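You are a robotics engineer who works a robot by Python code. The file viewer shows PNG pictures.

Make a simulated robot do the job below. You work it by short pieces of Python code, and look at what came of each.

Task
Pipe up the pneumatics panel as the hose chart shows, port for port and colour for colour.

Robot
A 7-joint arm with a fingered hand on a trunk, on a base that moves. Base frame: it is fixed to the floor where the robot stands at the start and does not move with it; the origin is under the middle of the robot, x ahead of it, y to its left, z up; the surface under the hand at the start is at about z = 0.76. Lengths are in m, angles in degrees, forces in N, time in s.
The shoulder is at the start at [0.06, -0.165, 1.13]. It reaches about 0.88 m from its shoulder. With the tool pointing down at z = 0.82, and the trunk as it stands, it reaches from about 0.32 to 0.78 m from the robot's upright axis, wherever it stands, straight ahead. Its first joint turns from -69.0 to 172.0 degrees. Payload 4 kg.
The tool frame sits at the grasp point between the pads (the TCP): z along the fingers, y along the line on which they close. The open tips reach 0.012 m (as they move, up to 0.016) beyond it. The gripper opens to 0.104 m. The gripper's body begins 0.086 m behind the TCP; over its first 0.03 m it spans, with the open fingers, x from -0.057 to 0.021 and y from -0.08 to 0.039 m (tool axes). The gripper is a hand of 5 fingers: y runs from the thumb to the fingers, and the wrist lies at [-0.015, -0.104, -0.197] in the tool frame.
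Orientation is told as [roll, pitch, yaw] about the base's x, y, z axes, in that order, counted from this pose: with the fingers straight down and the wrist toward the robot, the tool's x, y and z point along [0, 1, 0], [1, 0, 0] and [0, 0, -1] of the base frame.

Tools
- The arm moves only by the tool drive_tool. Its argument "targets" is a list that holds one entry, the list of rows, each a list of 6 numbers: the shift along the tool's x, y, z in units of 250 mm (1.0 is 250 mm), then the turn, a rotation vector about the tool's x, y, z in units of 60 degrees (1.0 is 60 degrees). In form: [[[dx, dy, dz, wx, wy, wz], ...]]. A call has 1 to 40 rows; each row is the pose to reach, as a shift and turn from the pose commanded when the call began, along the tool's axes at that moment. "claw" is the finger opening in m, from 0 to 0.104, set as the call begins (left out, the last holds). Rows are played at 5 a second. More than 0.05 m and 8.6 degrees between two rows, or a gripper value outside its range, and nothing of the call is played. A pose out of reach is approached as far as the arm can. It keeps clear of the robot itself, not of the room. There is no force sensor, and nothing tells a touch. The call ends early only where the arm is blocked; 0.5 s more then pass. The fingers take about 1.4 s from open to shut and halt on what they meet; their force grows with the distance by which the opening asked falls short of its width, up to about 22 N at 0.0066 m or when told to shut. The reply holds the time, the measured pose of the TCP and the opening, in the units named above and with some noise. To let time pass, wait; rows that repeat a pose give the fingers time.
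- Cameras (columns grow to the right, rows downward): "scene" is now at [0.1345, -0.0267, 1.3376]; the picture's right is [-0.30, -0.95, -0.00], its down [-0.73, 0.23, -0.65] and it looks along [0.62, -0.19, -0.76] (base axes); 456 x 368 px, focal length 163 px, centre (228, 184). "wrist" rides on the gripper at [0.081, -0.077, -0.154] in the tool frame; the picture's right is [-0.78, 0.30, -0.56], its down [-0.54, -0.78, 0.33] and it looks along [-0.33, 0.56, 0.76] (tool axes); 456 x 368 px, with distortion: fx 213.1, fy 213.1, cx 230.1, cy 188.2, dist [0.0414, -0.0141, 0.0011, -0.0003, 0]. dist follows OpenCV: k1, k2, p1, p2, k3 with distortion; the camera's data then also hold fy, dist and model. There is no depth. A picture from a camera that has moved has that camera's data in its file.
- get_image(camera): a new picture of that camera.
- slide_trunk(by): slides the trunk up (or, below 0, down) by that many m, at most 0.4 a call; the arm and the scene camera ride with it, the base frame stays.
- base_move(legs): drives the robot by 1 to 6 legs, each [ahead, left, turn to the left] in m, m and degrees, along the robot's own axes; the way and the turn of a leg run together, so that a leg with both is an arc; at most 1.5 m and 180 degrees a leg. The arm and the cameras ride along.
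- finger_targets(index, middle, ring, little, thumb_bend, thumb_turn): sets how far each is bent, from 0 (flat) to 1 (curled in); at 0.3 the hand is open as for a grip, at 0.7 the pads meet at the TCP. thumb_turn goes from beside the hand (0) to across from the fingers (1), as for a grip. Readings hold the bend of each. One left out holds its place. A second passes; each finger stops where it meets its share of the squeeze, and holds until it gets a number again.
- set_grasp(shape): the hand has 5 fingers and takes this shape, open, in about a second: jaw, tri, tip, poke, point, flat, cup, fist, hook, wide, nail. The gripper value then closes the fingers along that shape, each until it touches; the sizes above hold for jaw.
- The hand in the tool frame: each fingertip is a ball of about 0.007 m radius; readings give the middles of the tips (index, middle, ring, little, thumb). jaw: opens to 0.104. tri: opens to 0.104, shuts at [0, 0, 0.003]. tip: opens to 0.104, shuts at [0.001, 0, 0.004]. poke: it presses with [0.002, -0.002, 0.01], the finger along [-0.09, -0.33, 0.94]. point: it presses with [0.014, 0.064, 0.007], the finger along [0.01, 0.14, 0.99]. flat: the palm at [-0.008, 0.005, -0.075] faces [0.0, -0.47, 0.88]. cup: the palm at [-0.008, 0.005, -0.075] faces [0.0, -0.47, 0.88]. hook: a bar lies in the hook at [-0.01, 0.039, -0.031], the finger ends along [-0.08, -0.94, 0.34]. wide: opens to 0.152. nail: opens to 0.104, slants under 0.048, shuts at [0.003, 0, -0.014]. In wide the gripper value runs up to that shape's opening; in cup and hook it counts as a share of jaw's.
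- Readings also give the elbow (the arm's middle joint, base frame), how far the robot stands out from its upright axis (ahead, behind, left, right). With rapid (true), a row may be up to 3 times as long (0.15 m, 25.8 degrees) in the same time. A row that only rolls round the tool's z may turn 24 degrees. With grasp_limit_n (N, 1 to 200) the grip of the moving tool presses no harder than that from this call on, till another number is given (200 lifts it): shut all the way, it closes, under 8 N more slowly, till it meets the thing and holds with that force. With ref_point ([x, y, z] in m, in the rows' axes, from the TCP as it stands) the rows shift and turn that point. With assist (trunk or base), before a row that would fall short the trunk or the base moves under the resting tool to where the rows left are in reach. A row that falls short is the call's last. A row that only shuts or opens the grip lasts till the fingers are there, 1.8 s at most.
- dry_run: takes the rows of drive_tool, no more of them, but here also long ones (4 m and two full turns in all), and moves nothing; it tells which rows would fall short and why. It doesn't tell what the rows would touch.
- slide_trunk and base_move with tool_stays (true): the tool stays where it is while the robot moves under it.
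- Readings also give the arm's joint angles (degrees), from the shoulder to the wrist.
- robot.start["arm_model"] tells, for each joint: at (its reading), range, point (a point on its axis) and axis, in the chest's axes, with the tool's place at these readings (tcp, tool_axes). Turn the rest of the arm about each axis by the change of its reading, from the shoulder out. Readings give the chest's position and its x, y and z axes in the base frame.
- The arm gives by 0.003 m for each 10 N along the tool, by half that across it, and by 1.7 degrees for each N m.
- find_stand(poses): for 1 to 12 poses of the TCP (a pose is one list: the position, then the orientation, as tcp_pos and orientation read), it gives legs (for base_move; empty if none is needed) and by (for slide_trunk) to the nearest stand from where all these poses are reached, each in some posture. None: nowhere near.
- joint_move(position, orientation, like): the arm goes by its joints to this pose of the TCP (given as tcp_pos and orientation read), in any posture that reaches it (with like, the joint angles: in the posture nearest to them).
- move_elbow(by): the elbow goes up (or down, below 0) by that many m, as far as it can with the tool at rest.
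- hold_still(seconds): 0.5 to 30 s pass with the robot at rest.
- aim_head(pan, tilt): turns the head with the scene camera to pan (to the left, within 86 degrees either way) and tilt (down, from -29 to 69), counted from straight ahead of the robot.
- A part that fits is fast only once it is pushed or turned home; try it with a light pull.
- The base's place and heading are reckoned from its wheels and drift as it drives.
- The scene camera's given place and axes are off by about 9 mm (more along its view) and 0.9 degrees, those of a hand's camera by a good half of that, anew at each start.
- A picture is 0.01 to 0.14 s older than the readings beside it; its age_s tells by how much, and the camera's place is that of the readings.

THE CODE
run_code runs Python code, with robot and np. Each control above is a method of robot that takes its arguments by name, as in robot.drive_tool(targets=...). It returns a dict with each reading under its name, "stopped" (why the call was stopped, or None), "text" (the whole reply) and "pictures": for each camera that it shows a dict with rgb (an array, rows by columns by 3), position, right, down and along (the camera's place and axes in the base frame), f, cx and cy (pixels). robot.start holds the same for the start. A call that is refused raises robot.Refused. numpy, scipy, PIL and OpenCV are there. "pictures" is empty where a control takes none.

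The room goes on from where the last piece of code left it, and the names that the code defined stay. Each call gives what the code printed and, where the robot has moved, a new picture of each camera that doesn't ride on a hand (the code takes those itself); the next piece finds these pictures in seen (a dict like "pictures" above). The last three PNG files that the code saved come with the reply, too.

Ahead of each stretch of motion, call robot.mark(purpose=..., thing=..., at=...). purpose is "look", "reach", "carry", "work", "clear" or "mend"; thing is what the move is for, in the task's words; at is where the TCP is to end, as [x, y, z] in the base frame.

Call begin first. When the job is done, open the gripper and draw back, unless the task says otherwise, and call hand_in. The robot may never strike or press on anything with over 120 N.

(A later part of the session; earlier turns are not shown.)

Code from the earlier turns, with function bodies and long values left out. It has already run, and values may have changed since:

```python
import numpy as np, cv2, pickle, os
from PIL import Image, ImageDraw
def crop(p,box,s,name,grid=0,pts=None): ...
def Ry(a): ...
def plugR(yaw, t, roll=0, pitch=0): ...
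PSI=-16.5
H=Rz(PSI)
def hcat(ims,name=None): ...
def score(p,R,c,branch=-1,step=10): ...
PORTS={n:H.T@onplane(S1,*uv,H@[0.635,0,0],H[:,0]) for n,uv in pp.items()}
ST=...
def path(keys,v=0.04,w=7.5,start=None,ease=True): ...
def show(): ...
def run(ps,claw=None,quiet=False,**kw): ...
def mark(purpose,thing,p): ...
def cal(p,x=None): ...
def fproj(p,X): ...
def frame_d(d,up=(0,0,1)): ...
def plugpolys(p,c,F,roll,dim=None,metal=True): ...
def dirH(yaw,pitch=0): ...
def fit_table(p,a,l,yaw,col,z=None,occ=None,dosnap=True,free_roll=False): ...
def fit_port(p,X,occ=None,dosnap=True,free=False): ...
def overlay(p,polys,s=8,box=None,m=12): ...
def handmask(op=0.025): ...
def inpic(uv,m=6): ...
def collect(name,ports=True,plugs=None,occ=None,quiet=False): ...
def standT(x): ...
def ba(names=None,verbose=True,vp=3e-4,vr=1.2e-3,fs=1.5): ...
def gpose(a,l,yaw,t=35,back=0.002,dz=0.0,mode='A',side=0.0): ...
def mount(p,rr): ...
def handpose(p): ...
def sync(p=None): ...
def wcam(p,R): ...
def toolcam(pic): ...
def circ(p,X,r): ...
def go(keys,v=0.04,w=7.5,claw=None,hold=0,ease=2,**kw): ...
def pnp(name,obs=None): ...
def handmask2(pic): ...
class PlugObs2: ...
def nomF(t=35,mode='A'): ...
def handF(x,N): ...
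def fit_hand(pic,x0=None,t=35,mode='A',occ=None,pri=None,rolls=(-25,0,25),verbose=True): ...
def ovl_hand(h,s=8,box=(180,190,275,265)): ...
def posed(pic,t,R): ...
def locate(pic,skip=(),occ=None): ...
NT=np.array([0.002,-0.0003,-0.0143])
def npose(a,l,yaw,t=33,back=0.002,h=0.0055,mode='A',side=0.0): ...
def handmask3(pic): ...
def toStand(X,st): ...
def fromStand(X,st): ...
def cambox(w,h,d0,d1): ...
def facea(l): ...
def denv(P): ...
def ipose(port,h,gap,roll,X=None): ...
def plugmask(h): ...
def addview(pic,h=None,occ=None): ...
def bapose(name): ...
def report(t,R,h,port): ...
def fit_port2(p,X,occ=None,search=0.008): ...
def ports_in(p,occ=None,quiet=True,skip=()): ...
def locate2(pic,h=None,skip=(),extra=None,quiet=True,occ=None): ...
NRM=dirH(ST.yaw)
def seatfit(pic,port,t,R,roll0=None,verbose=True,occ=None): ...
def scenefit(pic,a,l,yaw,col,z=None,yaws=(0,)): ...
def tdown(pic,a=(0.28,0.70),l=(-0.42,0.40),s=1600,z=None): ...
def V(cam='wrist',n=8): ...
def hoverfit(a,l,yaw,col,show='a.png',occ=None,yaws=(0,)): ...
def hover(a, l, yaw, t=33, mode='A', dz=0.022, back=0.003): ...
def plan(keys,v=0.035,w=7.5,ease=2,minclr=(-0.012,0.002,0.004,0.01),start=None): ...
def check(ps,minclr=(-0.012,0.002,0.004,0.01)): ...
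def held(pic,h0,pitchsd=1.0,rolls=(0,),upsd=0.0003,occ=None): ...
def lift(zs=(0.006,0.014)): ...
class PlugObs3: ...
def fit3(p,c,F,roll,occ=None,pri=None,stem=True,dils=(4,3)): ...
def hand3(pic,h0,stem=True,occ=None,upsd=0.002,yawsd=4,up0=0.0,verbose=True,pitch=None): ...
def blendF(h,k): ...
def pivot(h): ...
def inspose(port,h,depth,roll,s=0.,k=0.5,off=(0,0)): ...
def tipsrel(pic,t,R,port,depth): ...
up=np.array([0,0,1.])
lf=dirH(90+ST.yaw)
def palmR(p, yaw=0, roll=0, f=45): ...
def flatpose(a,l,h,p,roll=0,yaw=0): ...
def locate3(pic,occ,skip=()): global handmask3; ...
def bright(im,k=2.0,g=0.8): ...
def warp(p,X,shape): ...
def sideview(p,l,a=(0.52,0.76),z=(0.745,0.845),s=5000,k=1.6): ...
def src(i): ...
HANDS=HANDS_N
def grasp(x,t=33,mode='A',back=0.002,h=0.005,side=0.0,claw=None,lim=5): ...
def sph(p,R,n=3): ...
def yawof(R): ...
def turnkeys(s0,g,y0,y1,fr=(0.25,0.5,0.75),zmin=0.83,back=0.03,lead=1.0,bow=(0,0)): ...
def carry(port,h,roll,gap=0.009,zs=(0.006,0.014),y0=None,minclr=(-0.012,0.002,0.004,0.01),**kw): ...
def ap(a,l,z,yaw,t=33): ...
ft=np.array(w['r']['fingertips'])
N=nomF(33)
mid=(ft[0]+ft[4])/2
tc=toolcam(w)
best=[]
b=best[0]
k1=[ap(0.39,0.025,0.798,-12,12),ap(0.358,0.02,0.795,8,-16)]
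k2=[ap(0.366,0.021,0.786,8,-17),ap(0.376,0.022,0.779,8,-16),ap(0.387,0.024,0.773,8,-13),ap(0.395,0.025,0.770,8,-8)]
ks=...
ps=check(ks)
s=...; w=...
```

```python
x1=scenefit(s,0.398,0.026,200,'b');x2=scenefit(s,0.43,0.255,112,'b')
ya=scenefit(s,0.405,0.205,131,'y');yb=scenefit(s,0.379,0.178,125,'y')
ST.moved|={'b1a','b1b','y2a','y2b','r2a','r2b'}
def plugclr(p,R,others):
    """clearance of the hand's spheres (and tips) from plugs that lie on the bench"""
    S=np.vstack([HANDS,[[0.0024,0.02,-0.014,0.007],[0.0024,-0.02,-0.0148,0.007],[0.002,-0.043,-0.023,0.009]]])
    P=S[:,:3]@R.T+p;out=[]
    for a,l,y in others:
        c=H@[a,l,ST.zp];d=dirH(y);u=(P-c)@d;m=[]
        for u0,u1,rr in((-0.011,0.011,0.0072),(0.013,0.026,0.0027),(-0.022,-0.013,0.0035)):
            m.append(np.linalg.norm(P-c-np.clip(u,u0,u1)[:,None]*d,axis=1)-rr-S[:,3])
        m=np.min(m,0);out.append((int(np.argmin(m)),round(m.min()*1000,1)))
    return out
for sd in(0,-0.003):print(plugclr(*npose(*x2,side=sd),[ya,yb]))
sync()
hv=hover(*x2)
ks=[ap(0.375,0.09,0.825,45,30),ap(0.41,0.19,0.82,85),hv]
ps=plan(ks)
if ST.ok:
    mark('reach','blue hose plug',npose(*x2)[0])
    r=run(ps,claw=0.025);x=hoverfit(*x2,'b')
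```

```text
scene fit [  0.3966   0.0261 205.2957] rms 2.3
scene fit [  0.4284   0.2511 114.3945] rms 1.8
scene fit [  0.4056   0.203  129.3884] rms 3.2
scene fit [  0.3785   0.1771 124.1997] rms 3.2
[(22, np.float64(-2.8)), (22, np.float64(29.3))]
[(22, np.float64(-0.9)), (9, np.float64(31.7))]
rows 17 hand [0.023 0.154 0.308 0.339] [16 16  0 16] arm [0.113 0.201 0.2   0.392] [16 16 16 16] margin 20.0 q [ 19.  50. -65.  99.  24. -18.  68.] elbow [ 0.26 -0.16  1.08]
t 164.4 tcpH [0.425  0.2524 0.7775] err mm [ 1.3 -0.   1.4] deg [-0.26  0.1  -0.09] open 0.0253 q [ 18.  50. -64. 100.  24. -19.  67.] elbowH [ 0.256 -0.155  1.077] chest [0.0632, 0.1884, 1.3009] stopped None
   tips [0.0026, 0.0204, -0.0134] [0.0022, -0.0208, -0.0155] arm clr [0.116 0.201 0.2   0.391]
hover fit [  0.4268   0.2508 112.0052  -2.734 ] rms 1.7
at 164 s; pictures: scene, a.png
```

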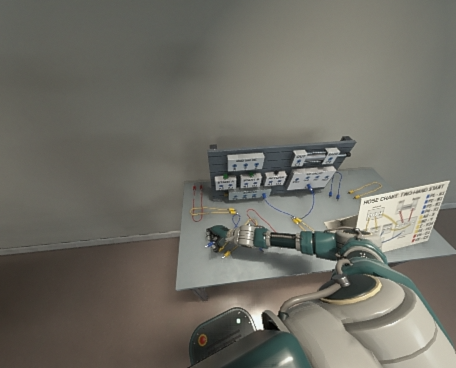

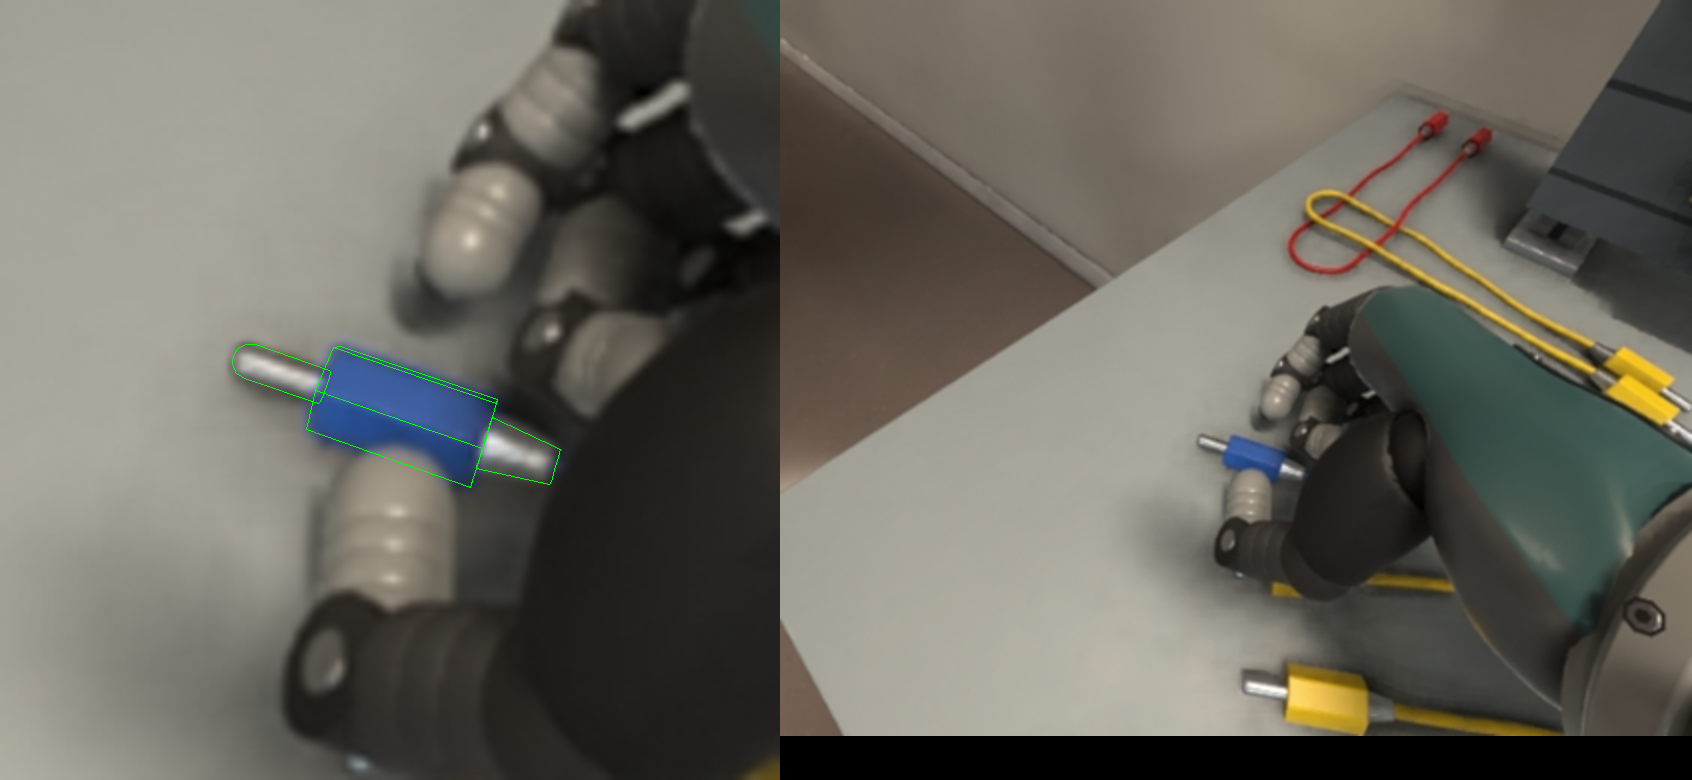

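```python
def hnom(back=0.002,pitch=5,yaw=1,t=33):
    N=nomF(t);x=np.array([back,0,0,yaw,pitch,0.]);F=handF(x,N);c=NT+N@x[:3]
    return dict(x=x,c=c,F=F,tip=c+F[:,0]*0.028,N=N)
def pickplan(x,port,roll,mids,side=0.0,back=0.002,h=0.005,gap=0.010,t=33,v=0.03,minclr=(-0.012,0.002,0.004,0.01)):
    g=npose(*x,t=t,back=back,h=h,side=side);ST.t=t;ST.mode='A'
    P=dict(g=g,down=path([(g[0]+[0,0,0.009],g[1]),g],v=0.009,ease=1),up=[(g[0]+[0,0,z],g[1]) for z in(0.006,0.014)],port=port,roll=roll,back=back)
    P['end']=ipose(port,hnom(back),gap,roll) if isinstance(port,str) else port
    P['carry']=path(list(mids)+[P['end']],v=v,w=7.9,ease=2,start=P['up'][-1])
    check(P['down'][-2:]+P['up']+P['carry'],minclr);return P
def pickrun(P,thing,lim=18):
    run(P['down'],quiet=True)
    r=run([P['g']]*4,claw=0.0,grasp_limit_n=5,quiet=True);print('closed to',r['opening'])
    if not 0.009<r['opening']<0.0205:print('NO GRIP');show();return False
    mark('carry',thing,P['end'][0])
    r=run(P['up'],quiet=True);print('lifted',r['opening']);ST.lw=r['pictures'].get('wrist')
    if not 0.009<r['opening']<0.0175:print('NO GRIP');show();return False
    r=run(P['carry'],claw=0.0,grasp_limit_n=lim);return True
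def inhand(w,back=0.002,pits=(0,12),verbose=True):
    best=None
    for pit in pits:
        for ro in(0,30):
            h0=hnom(back,pit);h0['x'][5]=ro;hh=hand3(w,h0,upsd=0.001,up0=0.0005,verbose=False)
            if best is None or hh['e']<best['e']:best=hh
    return hand3(w,best,upsd=0.001,up0=0.0005,verbose=verbose)
def atport(port,h0=None,name='a.png',occ=None):
    w=V();h=inhand(w) if h0 is None else hand3(w,h0,upsd=0.001,up0=0.0005)
    t,R=locate2(w,h,occ=occ);report(t,R,h,port);ST.cp,ST.cR=t,R;ST.h=h;ST.w=w
    im=ovl_hand(h,6,(160,170,280,275));pc=posed(w,t,R);d=ImageDraw.Draw(im)
    u=(fproj(pc,H@PORTS[port])[0]-[160,170]+0.5)*6;d.ellipse([u[0]-3,u[1]-3,u[0]+3,u[1]+3],fill=(255,0,255))
    hcat([im,crop(w,(0,0,456,368),1.7,None)],name);return h
P=pickplan(x,'P3',0,[ap(0.435,0.24,0.825,108),ap(0.465,0.16,0.885,72),ap(0.515,0.065,0.88,32,31),ap(0.57,0.018,0.845,6,29)],side=-0.003)
if ST.ok and pickrun(P,'blue hose plug to port P3'):h=atport('P3')
```

```text
rows 23 hand [-0.001  0.007  0.323  0.21 ] [ 1 22 17 22] arm [0.089 0.08  0.206 0.27 ] [ 1 22  5 22] margin 21.0 q [ 10.  22. -15.  88. -22. -90. 128.] elbow [ 0.22 -0.04  0.99]
closed to 0.0089
NO GRIP
t 167.3 tcpH [0.4309 0.2566 0.7558] err mm [2.5 0.8 3.7] deg [-0.04 -0.45 -0.11] open 0.0089 q [ 15.  46. -61.  96.  21. -18.  68.] elbowH [ 0.244 -0.141  1.059] chest [0.0619, 0.1872, 1.2995] stopped None
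   tips [0.0041, 0.0087, -0.0127] [0.0022, -0.0159, -0.0149] arm clr [0.092 0.203 0.21  0.394]
at 167 s; pictures: scene
```

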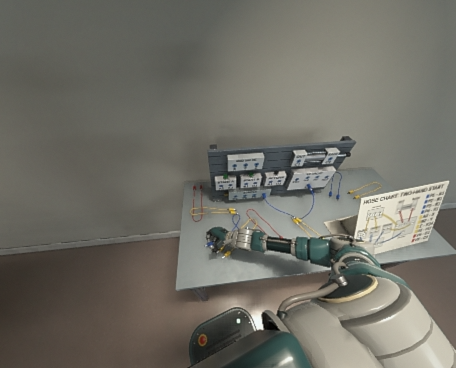

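```python
w=V();print(w['r']['fingertips'],w['r']['opening'])
hcat([crop(w,(185,160,295,300),6,None),crop(ST.r['pictures']['wrist'],(185,160,295,300),6,None)],'a.png')
```

```text
[[0.0041, 0.0087, -0.0127], [-0.0076, -0.003, -0.0521], [-0.0255, -0.006, -0.0596], [-0.0361, -0.0077, -0.0658], [0.0022, -0.0159, -0.0149]] 0.0089
Traceback (most recent call last):
  File "code116", line 2, in <module>
    hcat([crop(w,(185,160,295,300),6,None),crop(ST.r['pictures']['wrist'],(185,160,295,300),6,None)],'a.png')
                                                ~~~~~~~~~~~~~~~~^^^^^^^^^
KeyError: 'wrist'
at 167 s; pictures: none, as the robot has not moved
```

```python
h=inhand(w)
hcat([crop(w,(185,160,295,300),6,None),ovl_hand(h,6,(185,160,295,300))],'a.png')
```

```text
in hand: c mm [1.1 0.3 1.3] yaw,pitch,roll [-0.4  8.7 -5.4] sd up,pitch 0.4 0.4 rms 2.2 tip [30.   3.4  5.8] px [206.2 210.8]
at 167 s; pictures: a.png
```

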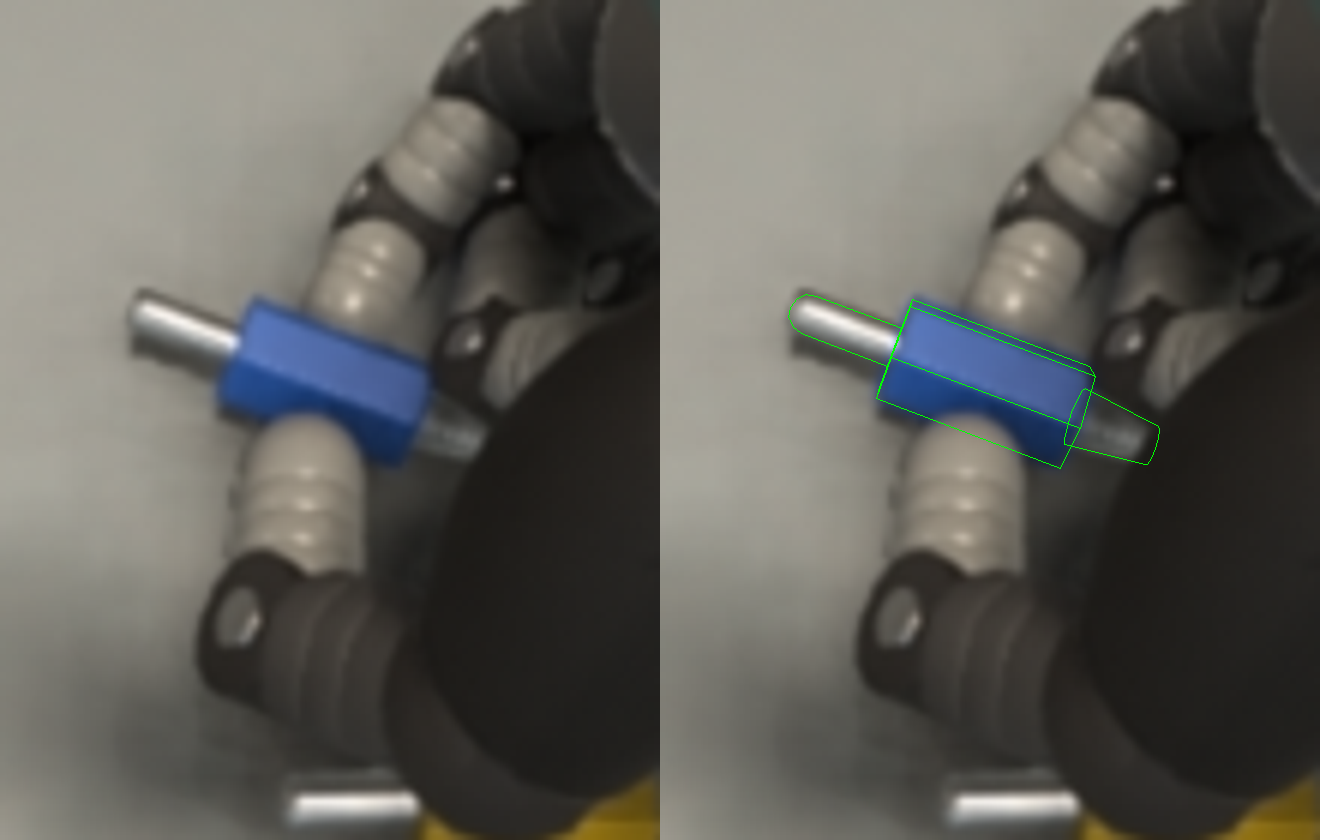

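```python
def pickrun(P,thing,lim=18,closed=False):
    if not closed:
        run(P['down'],quiet=True)
        r=run([P['g']]*4,claw=0.0,grasp_limit_n=5,quiet=True);print('closed to',r['opening'])
        if not 0.007<r['opening']<0.0205:print('NO GRIP');show();return False
    mark('carry',thing,P['end'][0])
    r=run(P['up'],quiet=True);print('lifted',r['opening'])
    if not 0.007<r['opening']<0.0175:print('NO GRIP');show();return False
    r=run(P['carry'],claw=0.0,grasp_limit_n=lim);return True
if pickrun(P,'blue hose plug to port P3',closed=True):h=atport('P3')
```

```text
lifted 0.008
t 172.4 tcpH [0.6091 0.0108 0.8218] err mm [3.1 1.1 0.8] deg [-0.31 -0.4   0.26] open 0.0058 q [ 11.  23. -16.  88. -21. -91. 129.] elbowH [ 0.219 -0.038  0.993] chest [0.063, 0.1895, 1.2991] stopped None
   tips [0.0035, 0.009, -0.0131] [0.0053, -0.0144, -0.015] arm clr [0.169 0.081 0.287 0.271]
in hand: c mm [ 1.5 -0.6 -0.8] yaw,pitch,roll [ -2.9  14.2 -12. ] sd up,pitch 0.3 0.6 rms 3.0 tip [30.8  0.5  7.2] px [206.5 206.7]
loc {'B1': 0.7, 'B2': 0.4, 'R1': 0.4, 'R2': 0.3, 'P1': 0.1, 'P2': 0.1, 'P3': 0.2, 'b3a': 1.6, 'b3b': 0.9, 'y4b': 2.9} camdata-loc [ 0.6 -0.4 -0.9]
tip-port (in,left,up) mm [-6.9  2.3  6.4] yaw,pitch [-3.6  9.5]
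at 172 s; pictures: scene, a.png
```

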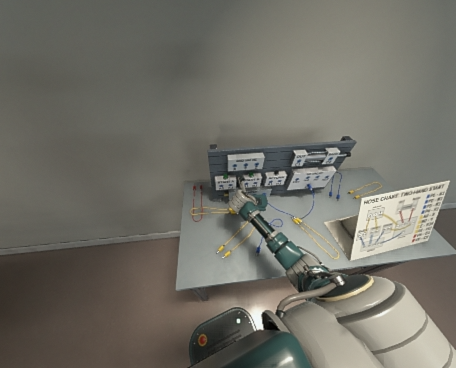

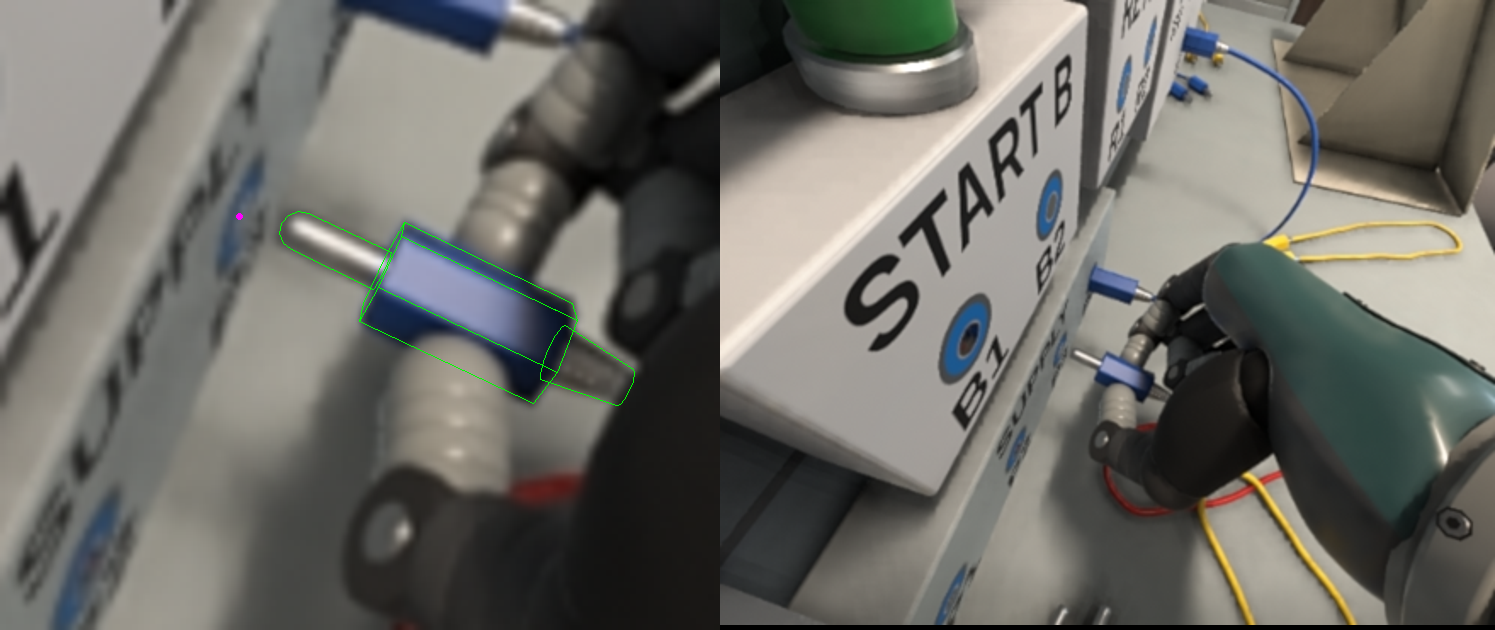

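```python
ENT=((-0.002,0,0.6),(0.001,0,0.6),(0.0035,0.05,0.65),(0.005,0.45,0.8),(0.0065,0.85,0.95),(0.008,1,1))
def align(port,h,roll,gap=0.004,k=0.6,occ=None):
    g=inspose(port,h,-gap,roll,0,k)
    ps=plan([g],v=0.005,w=3)
    if ST.ok:
        run(ps,quiet=True);return atport(port,h,occ=occ)
for ro in(-5,0,4):print(ro,[sph(*inspose('P3',h,d,ro,s,k),1) for d,s,k in((-0.002,0,0.6),(0.0035,0.05,0.65),(0.008,1,1),(0.02,1,1))])
h=align('P3',h,0)
```

```text
-5 [[(6, np.float64(3.4))], [(6, np.float64(3.3))], [(6, np.float64(3.9))], [(1, np.float64(4.0))]]
0 [[(6, np.float64(3.1))], [(6, np.float64(3.1))], [(6, np.float64(2.6))], [(1, np.float64(2.0))]]
4 [[(6, np.float64(3.1))], [(7, np.float64(2.9))], [(6, np.float64(2.1))], [(1, np.float64(0.8))]]
rows 2 hand [0.067 0.004 0.335 0.206] [1 1 1 1] arm [0.165 0.078 0.284 0.267] [1 1 1 1] margin 25.0 q [ 11.  24. -16.  87. -19. -89. 127.] elbow [ 0.22 -0.04  0.99]
in hand: c mm [ 1.7 -1.4 -0.9] yaw,pitch,roll [ -2.8  13.5 -12.6] sd up,pitch 0.4 0.7 rms 2.9 tip [31.1  0.2  6.1] px [206.4 207. ]
loc {'B1': 2.0, 'R1': 0.2, 'R2': 0.1, 'P1': 0.1, 'P2': 0.1, 'P3': 0.1, 'b3a': 1.6, 'b3b': 0.5, 'y4b': 1.6} camdata-loc [-0.4  0.3 -0.5]
tip-port (in,left,up) mm [-4.6 -0.8 -1.6] yaw,pitch [-1.7  8. ]
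at 173 s; pictures: scene, a.png
```

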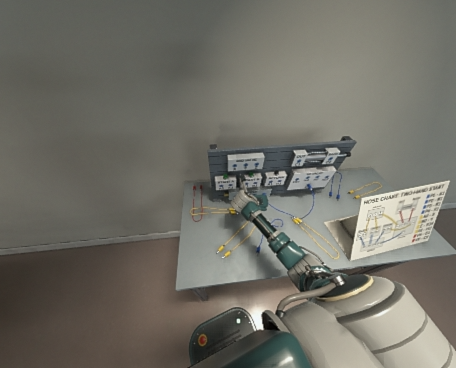

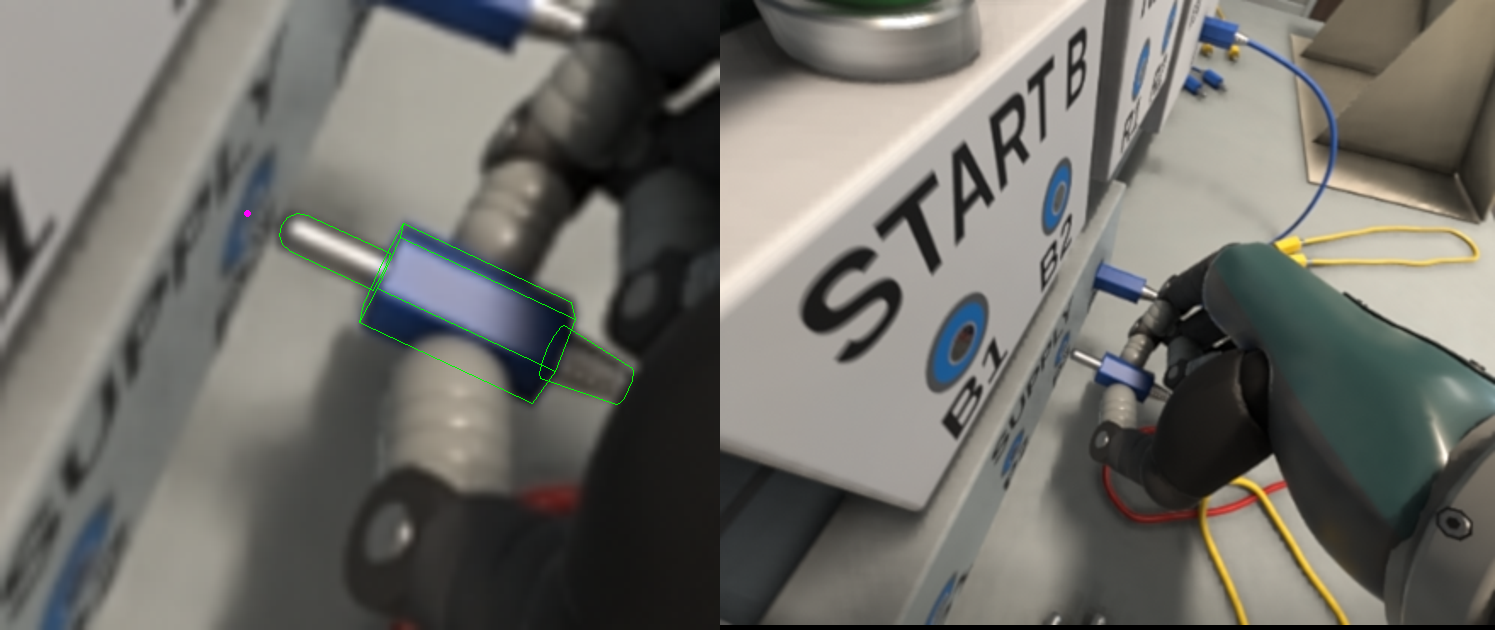

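```python
def seatlook(port,roll0=None,name='a.png',occ=None,full=False):
    w=V();t,R=locate2(w,None,skip=(port,),occ=occ);xs_,im=seatfit(w,port,t,R,roll0,occ=occ);e=tipsrel(w,t,R,port,xs_[0])
    ST.w=w;ST.xs=xs_;ST.e=e;ST.loc=(t,R)
    if name:(hcat([im,crop(w,(0,0,456,368),1.7,None)]) if full else im).save(name)
    return xs_,e
def enter(port,h,roll,thing,ent=ENT):
    ks=[inspose(port,h,d,roll,s,k) for d,s,k in ent]
    ps=check(ks+[ks[-1]],minclr=(-0.012,0.0,0.004,0.01))
    if not ST.ok:return None
    mark('work',thing,inspose(port,h,0.0151,roll,1,1)[0])
    run(ps,claw=0.0,grasp_limit_n=22)
    return seatlook(port)
xs_,e=enter('P3',h,0,'push the blue plug into P3')
```

```text
rows 7 hand [0.068 0.003 0.335 0.201] [2 4 0 2] arm [0.159 0.072 0.284 0.262] [5 2 1 2] margin 26.0 q [ 11.  23. -16.  86. -23. -85. 132.] elbow [ 0.22 -0.04  0.99]
t 175.3 tcpH [0.6241 0.0088 0.8212] err mm [ 0.8  0.3 -0.9] deg [-0.1   0.1   0.06] open 0.0045 q [ 11.  23. -16.  87. -23. -86. 132.] elbowH [ 0.216 -0.039  0.993] chest [0.0627, 0.1891, 1.2992] stopped None
   tips [0.0034, 0.0086, -0.0127] [0.0029, -0.0134, -0.0157] arm clr [0.16  0.08  0.287 0.27 ]
loc {'R1': 0.1, 'R2': 0.2, 'P2': 0.2, 'b3a': 0.9, 'b3b': 0.1, 'y4b': 2.2} camdata-loc [-0.6  0.4  0.4]
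P3 depth mm 5.0 side 0.0 yaw,pitch,roll [  0.4   0.  -20.5] rms 2.5
tips rel plug centre (ahead,left,up) mm [-0.7  0.3  0.4]
at 175 s; pictures: scene, a.png
```

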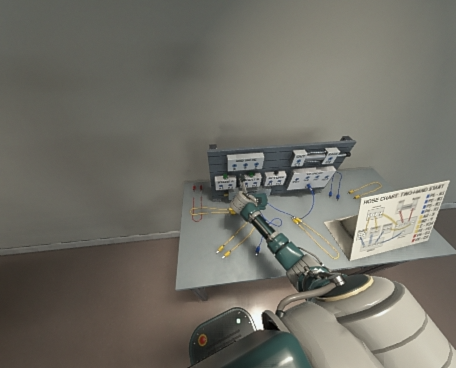

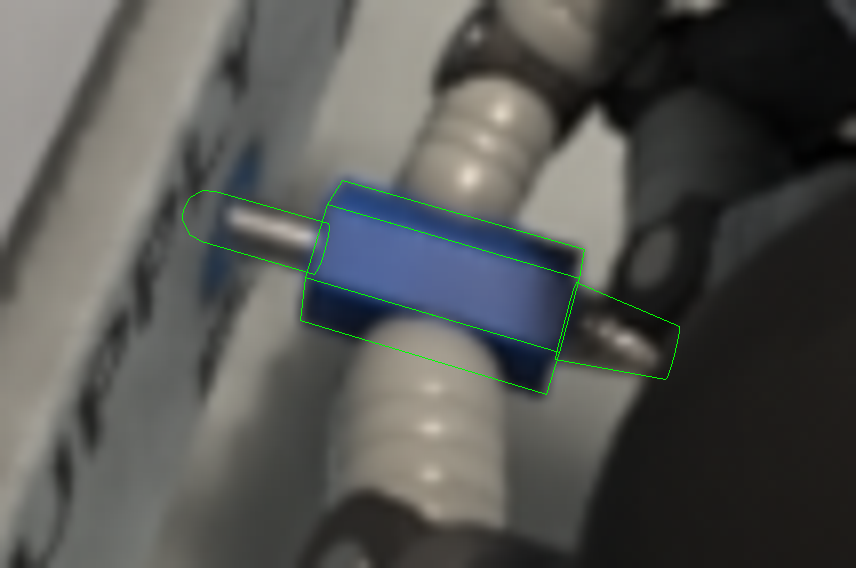

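```python
def wiggle(p0,R,total,n=11,bias=(0.0015,0.0018),rad=0.0015,step=72,hold=2,ph=45):
    ps=[]
    for i in range(1,n+1):
        u=i/n;a=np.radians(ph+step*i);k=min(1,i/2)*(1 if i<n else 0.3)
        ps.append((p0+NRM*total*u+lf*(bias[0]*min(1,u*2)+rad*k*np.cos(a))+up*(bias[1]*min(1,u*2)+rad*k*np.sin(a)),R))
    return ps+[(p0+NRM*total+lf*bias[0]+up*bias[1],R)]*hold
p0=ST.cp.copy()
ps=wiggle(p0,ST.cR,0.013)
r=run(ps);xs_,e=seatlook('P3',xs_[4])
```

```text
t 178.0 tcpH [0.6344 0.0081 0.823 ] err mm [-1.8 -2.1 -0.9] deg [-0.11  0.3  -0.04] open 0.0038 q [ 12.  22. -16.  85. -23. -85. 131.] elbowH [ 0.227 -0.032  0.992] chest [0.063, 0.1883, 1.2981] stopped None
   tips [0.0033, 0.0091, -0.012] [0.0019, -0.0128, -0.0146] arm clr [0.161 0.068 0.287 0.258]
loc {'R1': 0.1, 'R2': 0.1, 'P2': 0.1, 'b3a': 3.0, 'b3b': 0.6} camdata-loc [-0.3 -0.3  0.4]
P3 depth mm 13.9 side -0.2 yaw,pitch,roll [  0.8  -0.5 -18.8] rms 2.8
tips rel plug centre (ahead,left,up) mm [-0.4  0.   0.3]
at 178 s; pictures: scene, a.png
```

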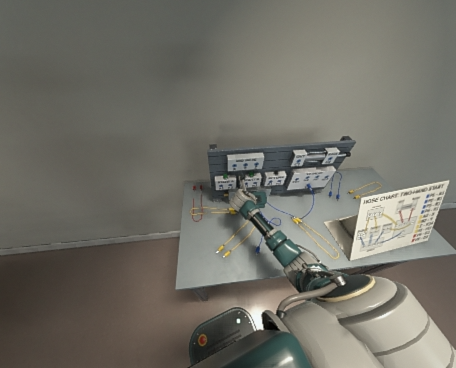

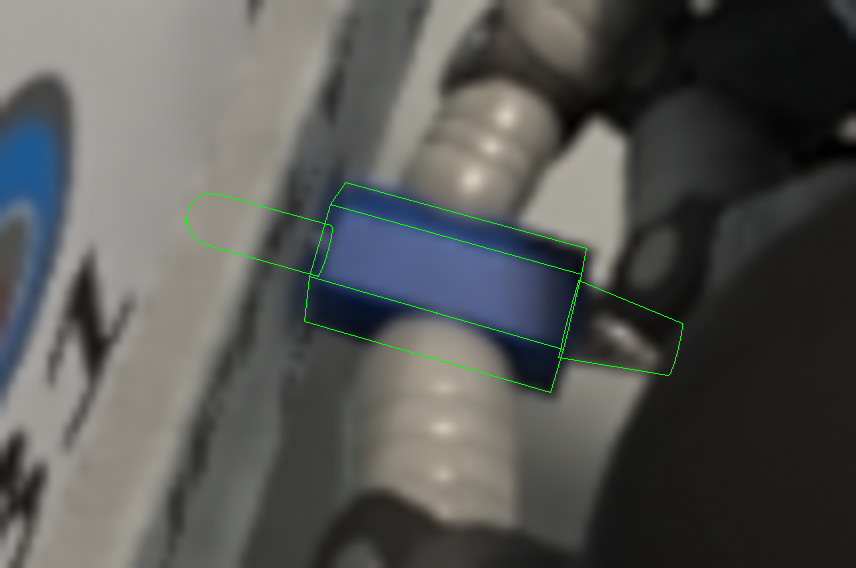

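```python
ps=wiggle(ST.cp.copy(),ST.cR,0.005,n=5,bias=(0.0003,0.0003),rad=0.0013,hold=1)
r=run(ps);xs_,e=seatlook('P3',xs_[4])
```

```text
t 179.3 tcpH [0.6346 0.0095 0.8233] err mm [-6.6 -1.1 -0.9] deg [-0.11  0.3  -0.14] open 0.0039 q [ 13.  22. -16.  84. -23. -85. 131.] elbowH [ 0.229 -0.032  0.991] chest [0.06, 0.1888, 1.2986] stopped None
   tips [0.0033, 0.0091, -0.012] [0.0017, -0.013, -0.0147] arm clr [0.16  0.067 0.289 0.257]
loc {'R1': 0.2, 'R2': 0.1, 'P2': 0.1, 'b3a': 3.2, 'b3b': 0.4} camdata-loc [ 0.2 -0.9 -0.7]
P3 depth mm 15.0 side -0.5 yaw,pitch,roll [ -0.6  -0.9 -20. ] rms 2.4
tips rel plug centre (ahead,left,up) mm [ 0.9  0.  -0.2]
at 179 s; pictures: scene, a.png
```

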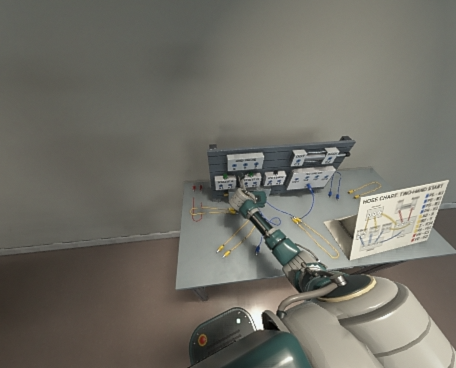

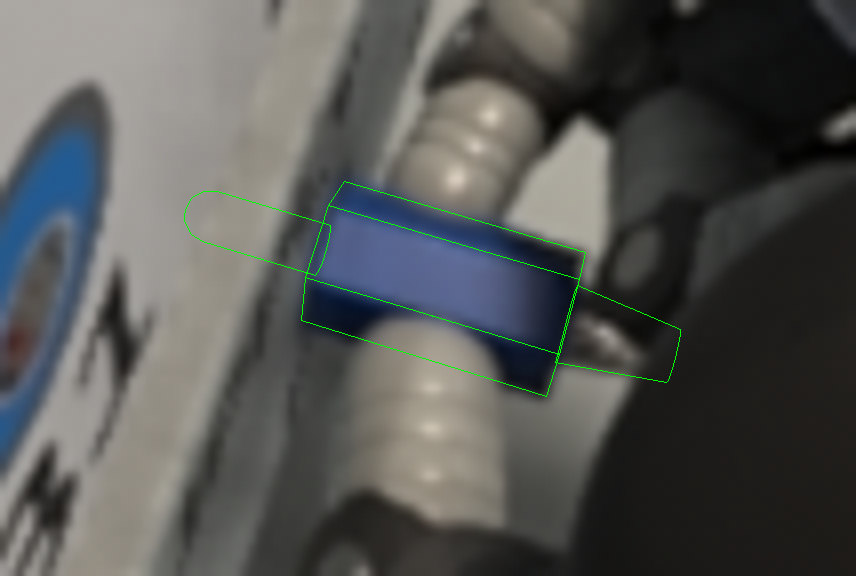

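```python
def pull(port,thing,extra=0.005,lim=7,bias=(0.0012,0.0012)):
    t,R=ST.loc;over=max(0,(ST.cp-t)@NRM);p0=ST.cp.copy();tot=over+extra
    mark('work',thing,p0-NRM*tot)
    run([(p0-NRM*tot*u-(lf*bias[0]+up*bias[1])*min(1,u*1.6),ST.cR) for u in(0.35,0.65,0.85,1,1)],claw=0.0,grasp_limit_n=lim,quiet=True)
    return seatlook(port,ST.xs[4])
xs_,e=pull('P3','check the blue plug in P3 with a light pull');show()
s=V('scene');tdown(s,a=(0.25,0.72),l=(-0.3,0.42),s=1400).save('b.png')
```

```text
loc {'R1': 0.2, 'R2': 0.1, 'P2': 0.1, 'b3a': 2.6, 'b3b': 0.2, 'y4a': 2.5} camdata-loc [ 0.6  0.4 -0.7]
P3 depth mm 15.0 side -0.3 yaw,pitch,roll [ -1.3   0.4 -18.6] rms 2.5
tips rel plug centre (ahead,left,up) mm [-1.   0.9  0.6]
t 180.6 tcpH [0.6322 0.0085 0.8235] err mm [ 3.2 -0.7  0.5] deg [ 0.   -0.    0.16] open 0.0034 q [ 12.  23. -16.  86. -23. -85. 132.] elbowH [ 0.223 -0.038  0.997] chest [0.0651, 0.1884, 1.3] stopped None
   tips [0.0034, 0.0092, -0.0106] [0.0033, -0.0146, -0.0144] arm clr [0.162 0.071 0.285 0.261]
at 181 s; pictures: scene, a.png, b.png
```

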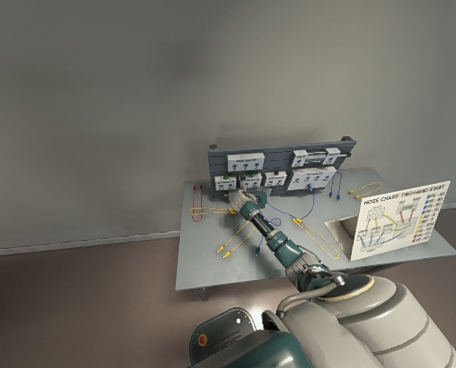

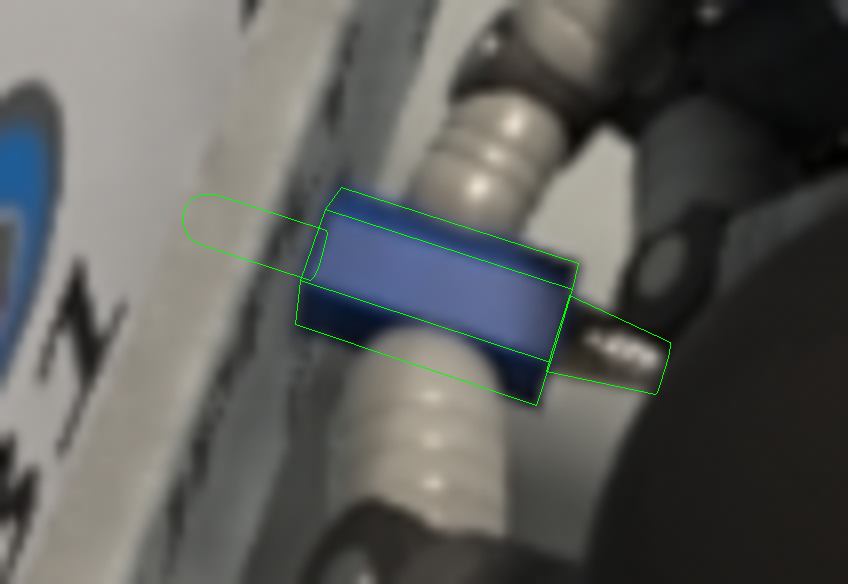

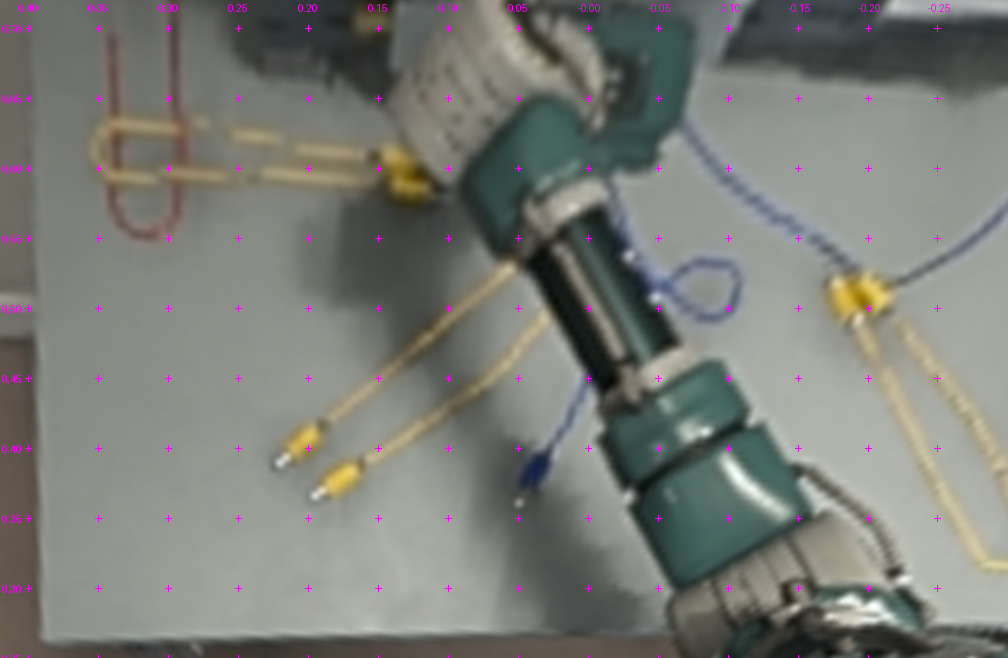

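```python
def release(port,thing,col,claw=0.024):
    t,R=ST.loc;ST.seated[port]=col
    mark('clear',thing,t-NRM*0.03+up*0.035)
    dp=(t-ST.cp)*0.8
    run([(ST.cp+dp,ST.cR)]*2,claw=claw,quiet=True)
def exitkeys(upv=None):
    u=up if upv is None else upv
    return [(ST.cp-NRM*0.004+u*0.012,ST.cR),(ST.cp-NRM*0.03+u*0.034,ST.cR)]
x1=scenefit(s,0.383,0.04,155,'b')
release('P3','blue plug in P3','b')
hv=hover(*x1)
ks=exitkeys()+[ap(0.52,0.025,0.875,40),ap(0.44,0.035,0.85,95),ap(0.392,0.036,0.815,140),hv]
ps=path(ks[:1],v=0.007,ease=False);ps+=path(ks[1:],v=0.035,w=7.9,ease=2,start=ps[-1])
ps=check(ps,(-0.012,-0.001,0.004,0.01))
if ST.ok:
    run(ps[:3],quiet=True);mark('reach','other plug of the blue hose',npose(*x1)[0])
    r=run(ps[3:],claw=0.026);x=hoverfit(*x1,'b')
```

```text
scene fit [  0.3826   0.0379 146.9196] rms 1.7
rows 25 hand [0.023 0.004 0.157 0.202] [24  0 20  0] arm [0.113 0.073 0.151 0.263] [24  0 24  0] margin 24.0 q [ 20.  70. -71.  85. -35.  38. 108.] elbow [ 0.25 -0.23  1.18]
t 187.3 tcpH [0.3798 0.0348 0.777 ] err mm [ 1.8 -1.7  0.9] deg [ 0.   -0.   -0.02] open 0.0261 q [ 20.  71. -71.  86. -35.  38. 109.] elbowH [ 0.242 -0.228  1.181] chest [0.0618, 0.186, 1.2996] stopped None
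   tips [0.0019, 0.0198, -0.0129] [0.002, -0.021, -0.0147] arm clr [0.115 0.162 0.149 0.349]
hover fit [  0.3857   0.0413 141.9516  -3.785 ] rms 2.8
at 187 s; pictures: scene, a.png
```

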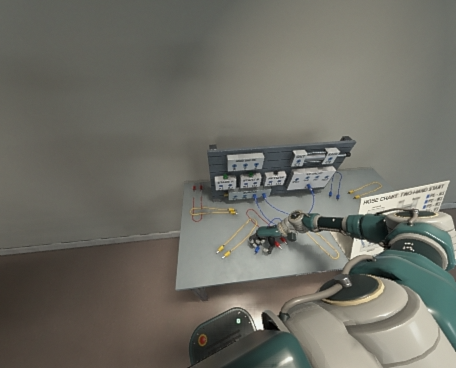

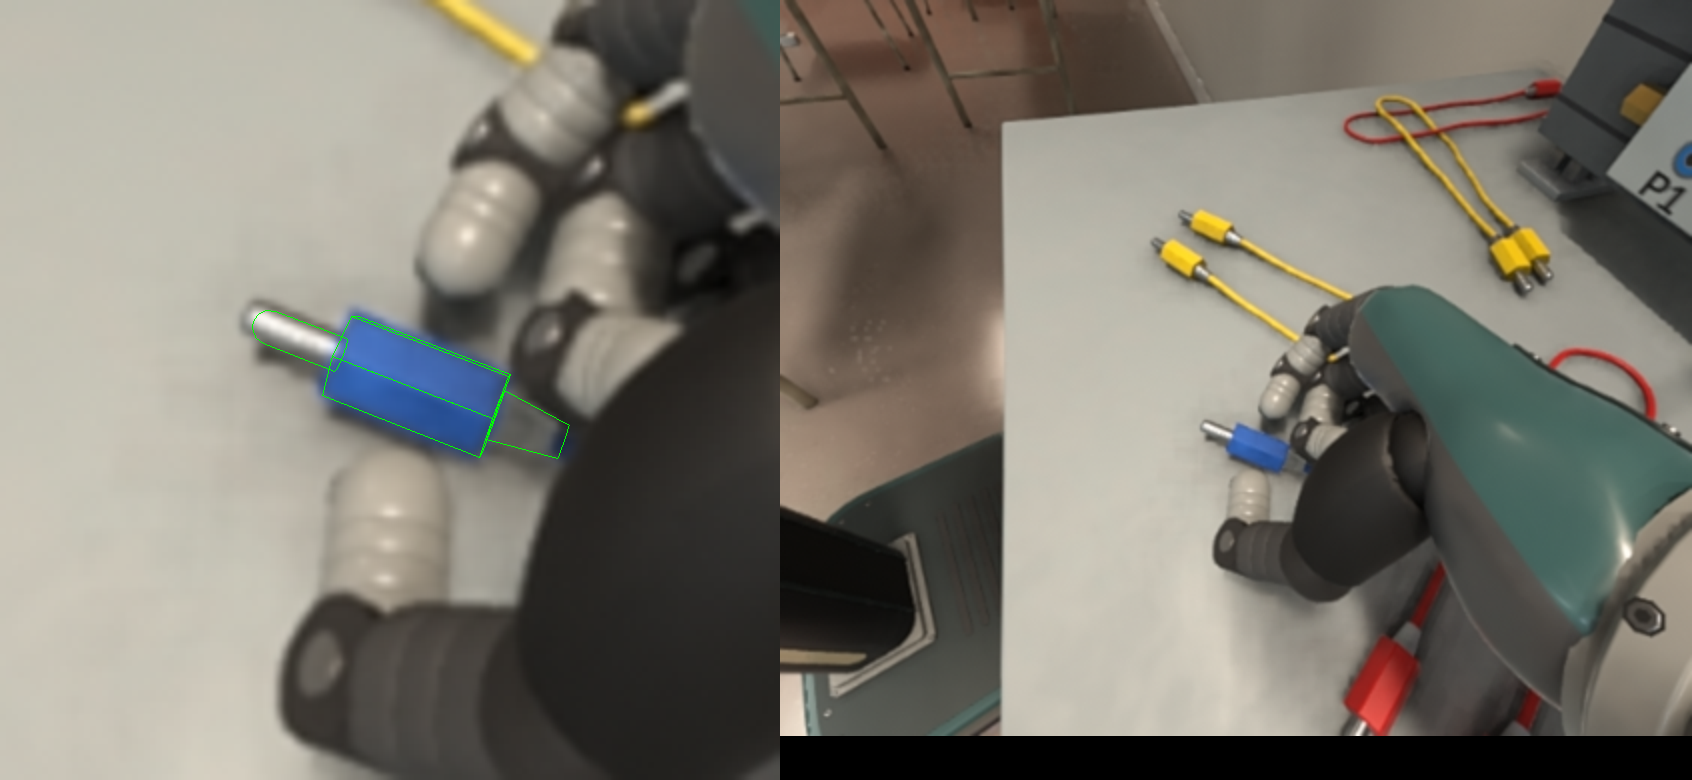

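```python
def freefit(w,x,show=None):
    p=cal(w);best=None
    for ro in(0,30):
        c,F,r2,e,sd,o=fit3(p,H@[x[0],x[1],ST.zp+0.001],frame_d(dirH(x[2])),ro,handmask3(w))
        if best is None or e<best[3]:best=(c,F,r2,e)
    c,F,r2,e=best;d=H.T@F[:,0];yaw=np.degrees(np.arctan2(d[1],d[0]))
    print('free',(H.T@c).round(4),'dz',round((c[2]-ST.zp)*1000,1),'yaw',round(yaw,1),'pitch',round(np.degrees(np.arcsin(d[2])),1),'roll',round(r2),'rms',round(e,1))
    if show:overlay(p,plugpolys(p,c,F,r2),8,m=15).save(show)
    return np.r_[(H.T@c)[:2],yaw%360 if x[2]>90 else yaw],c[2]-ST.zp
w=ST.views['W%d'%ST.n];xf,dz=freefit(w,x,'a.png')
s=V('scene');tdown(s,a=(0.25,0.72),l=(-0.3,0.25),s=1800).save('b.png')
```

```text
free [0.3846 0.0406 0.7684] dz 2.5 yaw 145.1 pitch 8.7 roll 58 rms 2.7
at 187 s; pictures: a.png, b.png
```

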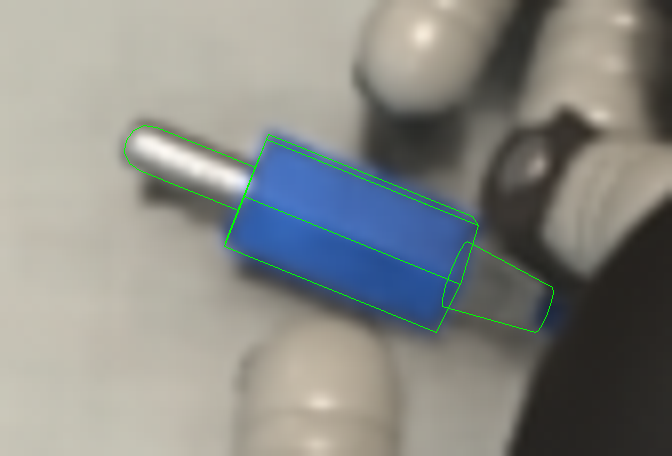

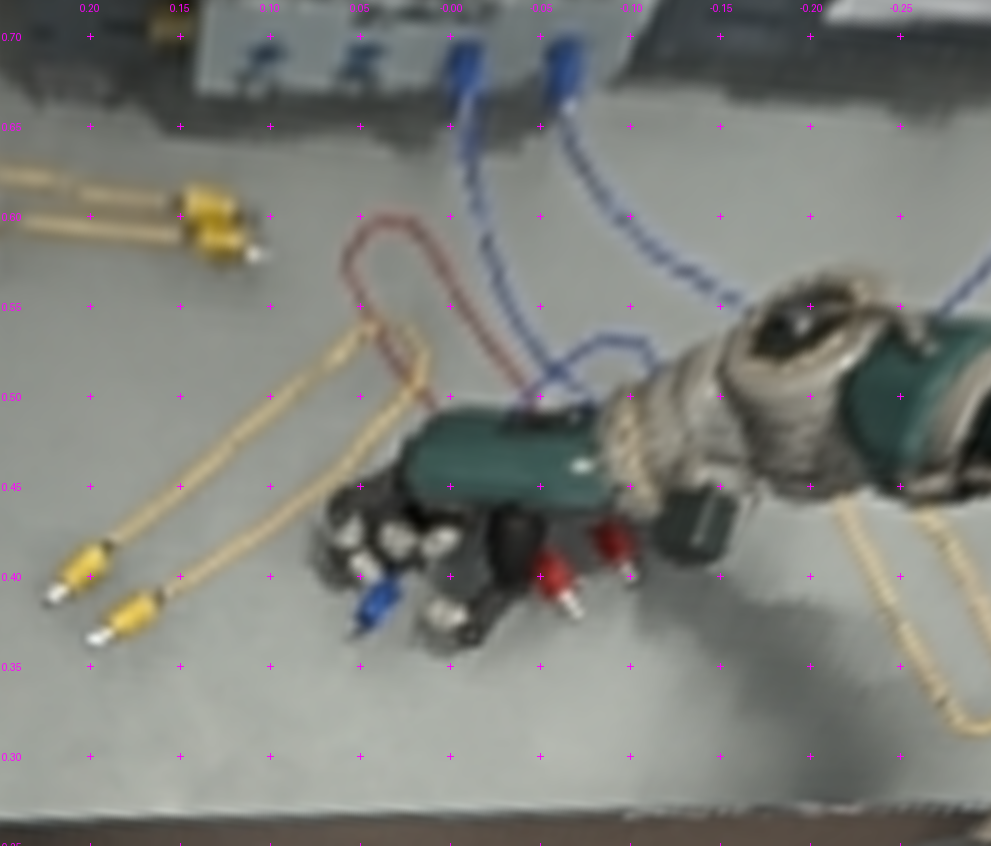

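```python
def apr(a,l,z,yaw,t=33,roll=0):
    R=plugR(PSI+yaw,t,roll);return H@[a,l,z]-R@NT,R
P=pickplan(xf,'R1',10,[apr(0.39,0.035,0.83,138),apr(0.42,0.005,0.90,98,33,3),apr(0.48,-0.035,0.94,52,32,7),apr(0.565,-0.055,0.936,10,30,10)],h=0.006)
if ST.ok and pickrun(P,'blue hose plug to port R1'):h=atport('R1')
```

```text
rows 27 hand [-0.     0.027  0.154  0.208] [ 1 26  6 26] arm [0.09  0.15  0.152 0.35 ] [1 1 6 0] margin -192.0 q [-66. 147. -25. 110. 164.  23. 115.] elbow [ 0.42 -0.05  1.4 ]
DRY: would fall short: row 19, 20, 21, 22, 23, 24, 25, 26, 27 (row 19: joint 2, 5 at its end (1 is at the shoulder); short by 0.004 m and 3.0 degrees; another posture of the arm reaches the last pose; with assist the robot looks for a place from which the rows are in reach)
NOT OK
at 187 s; pictures: scene
```

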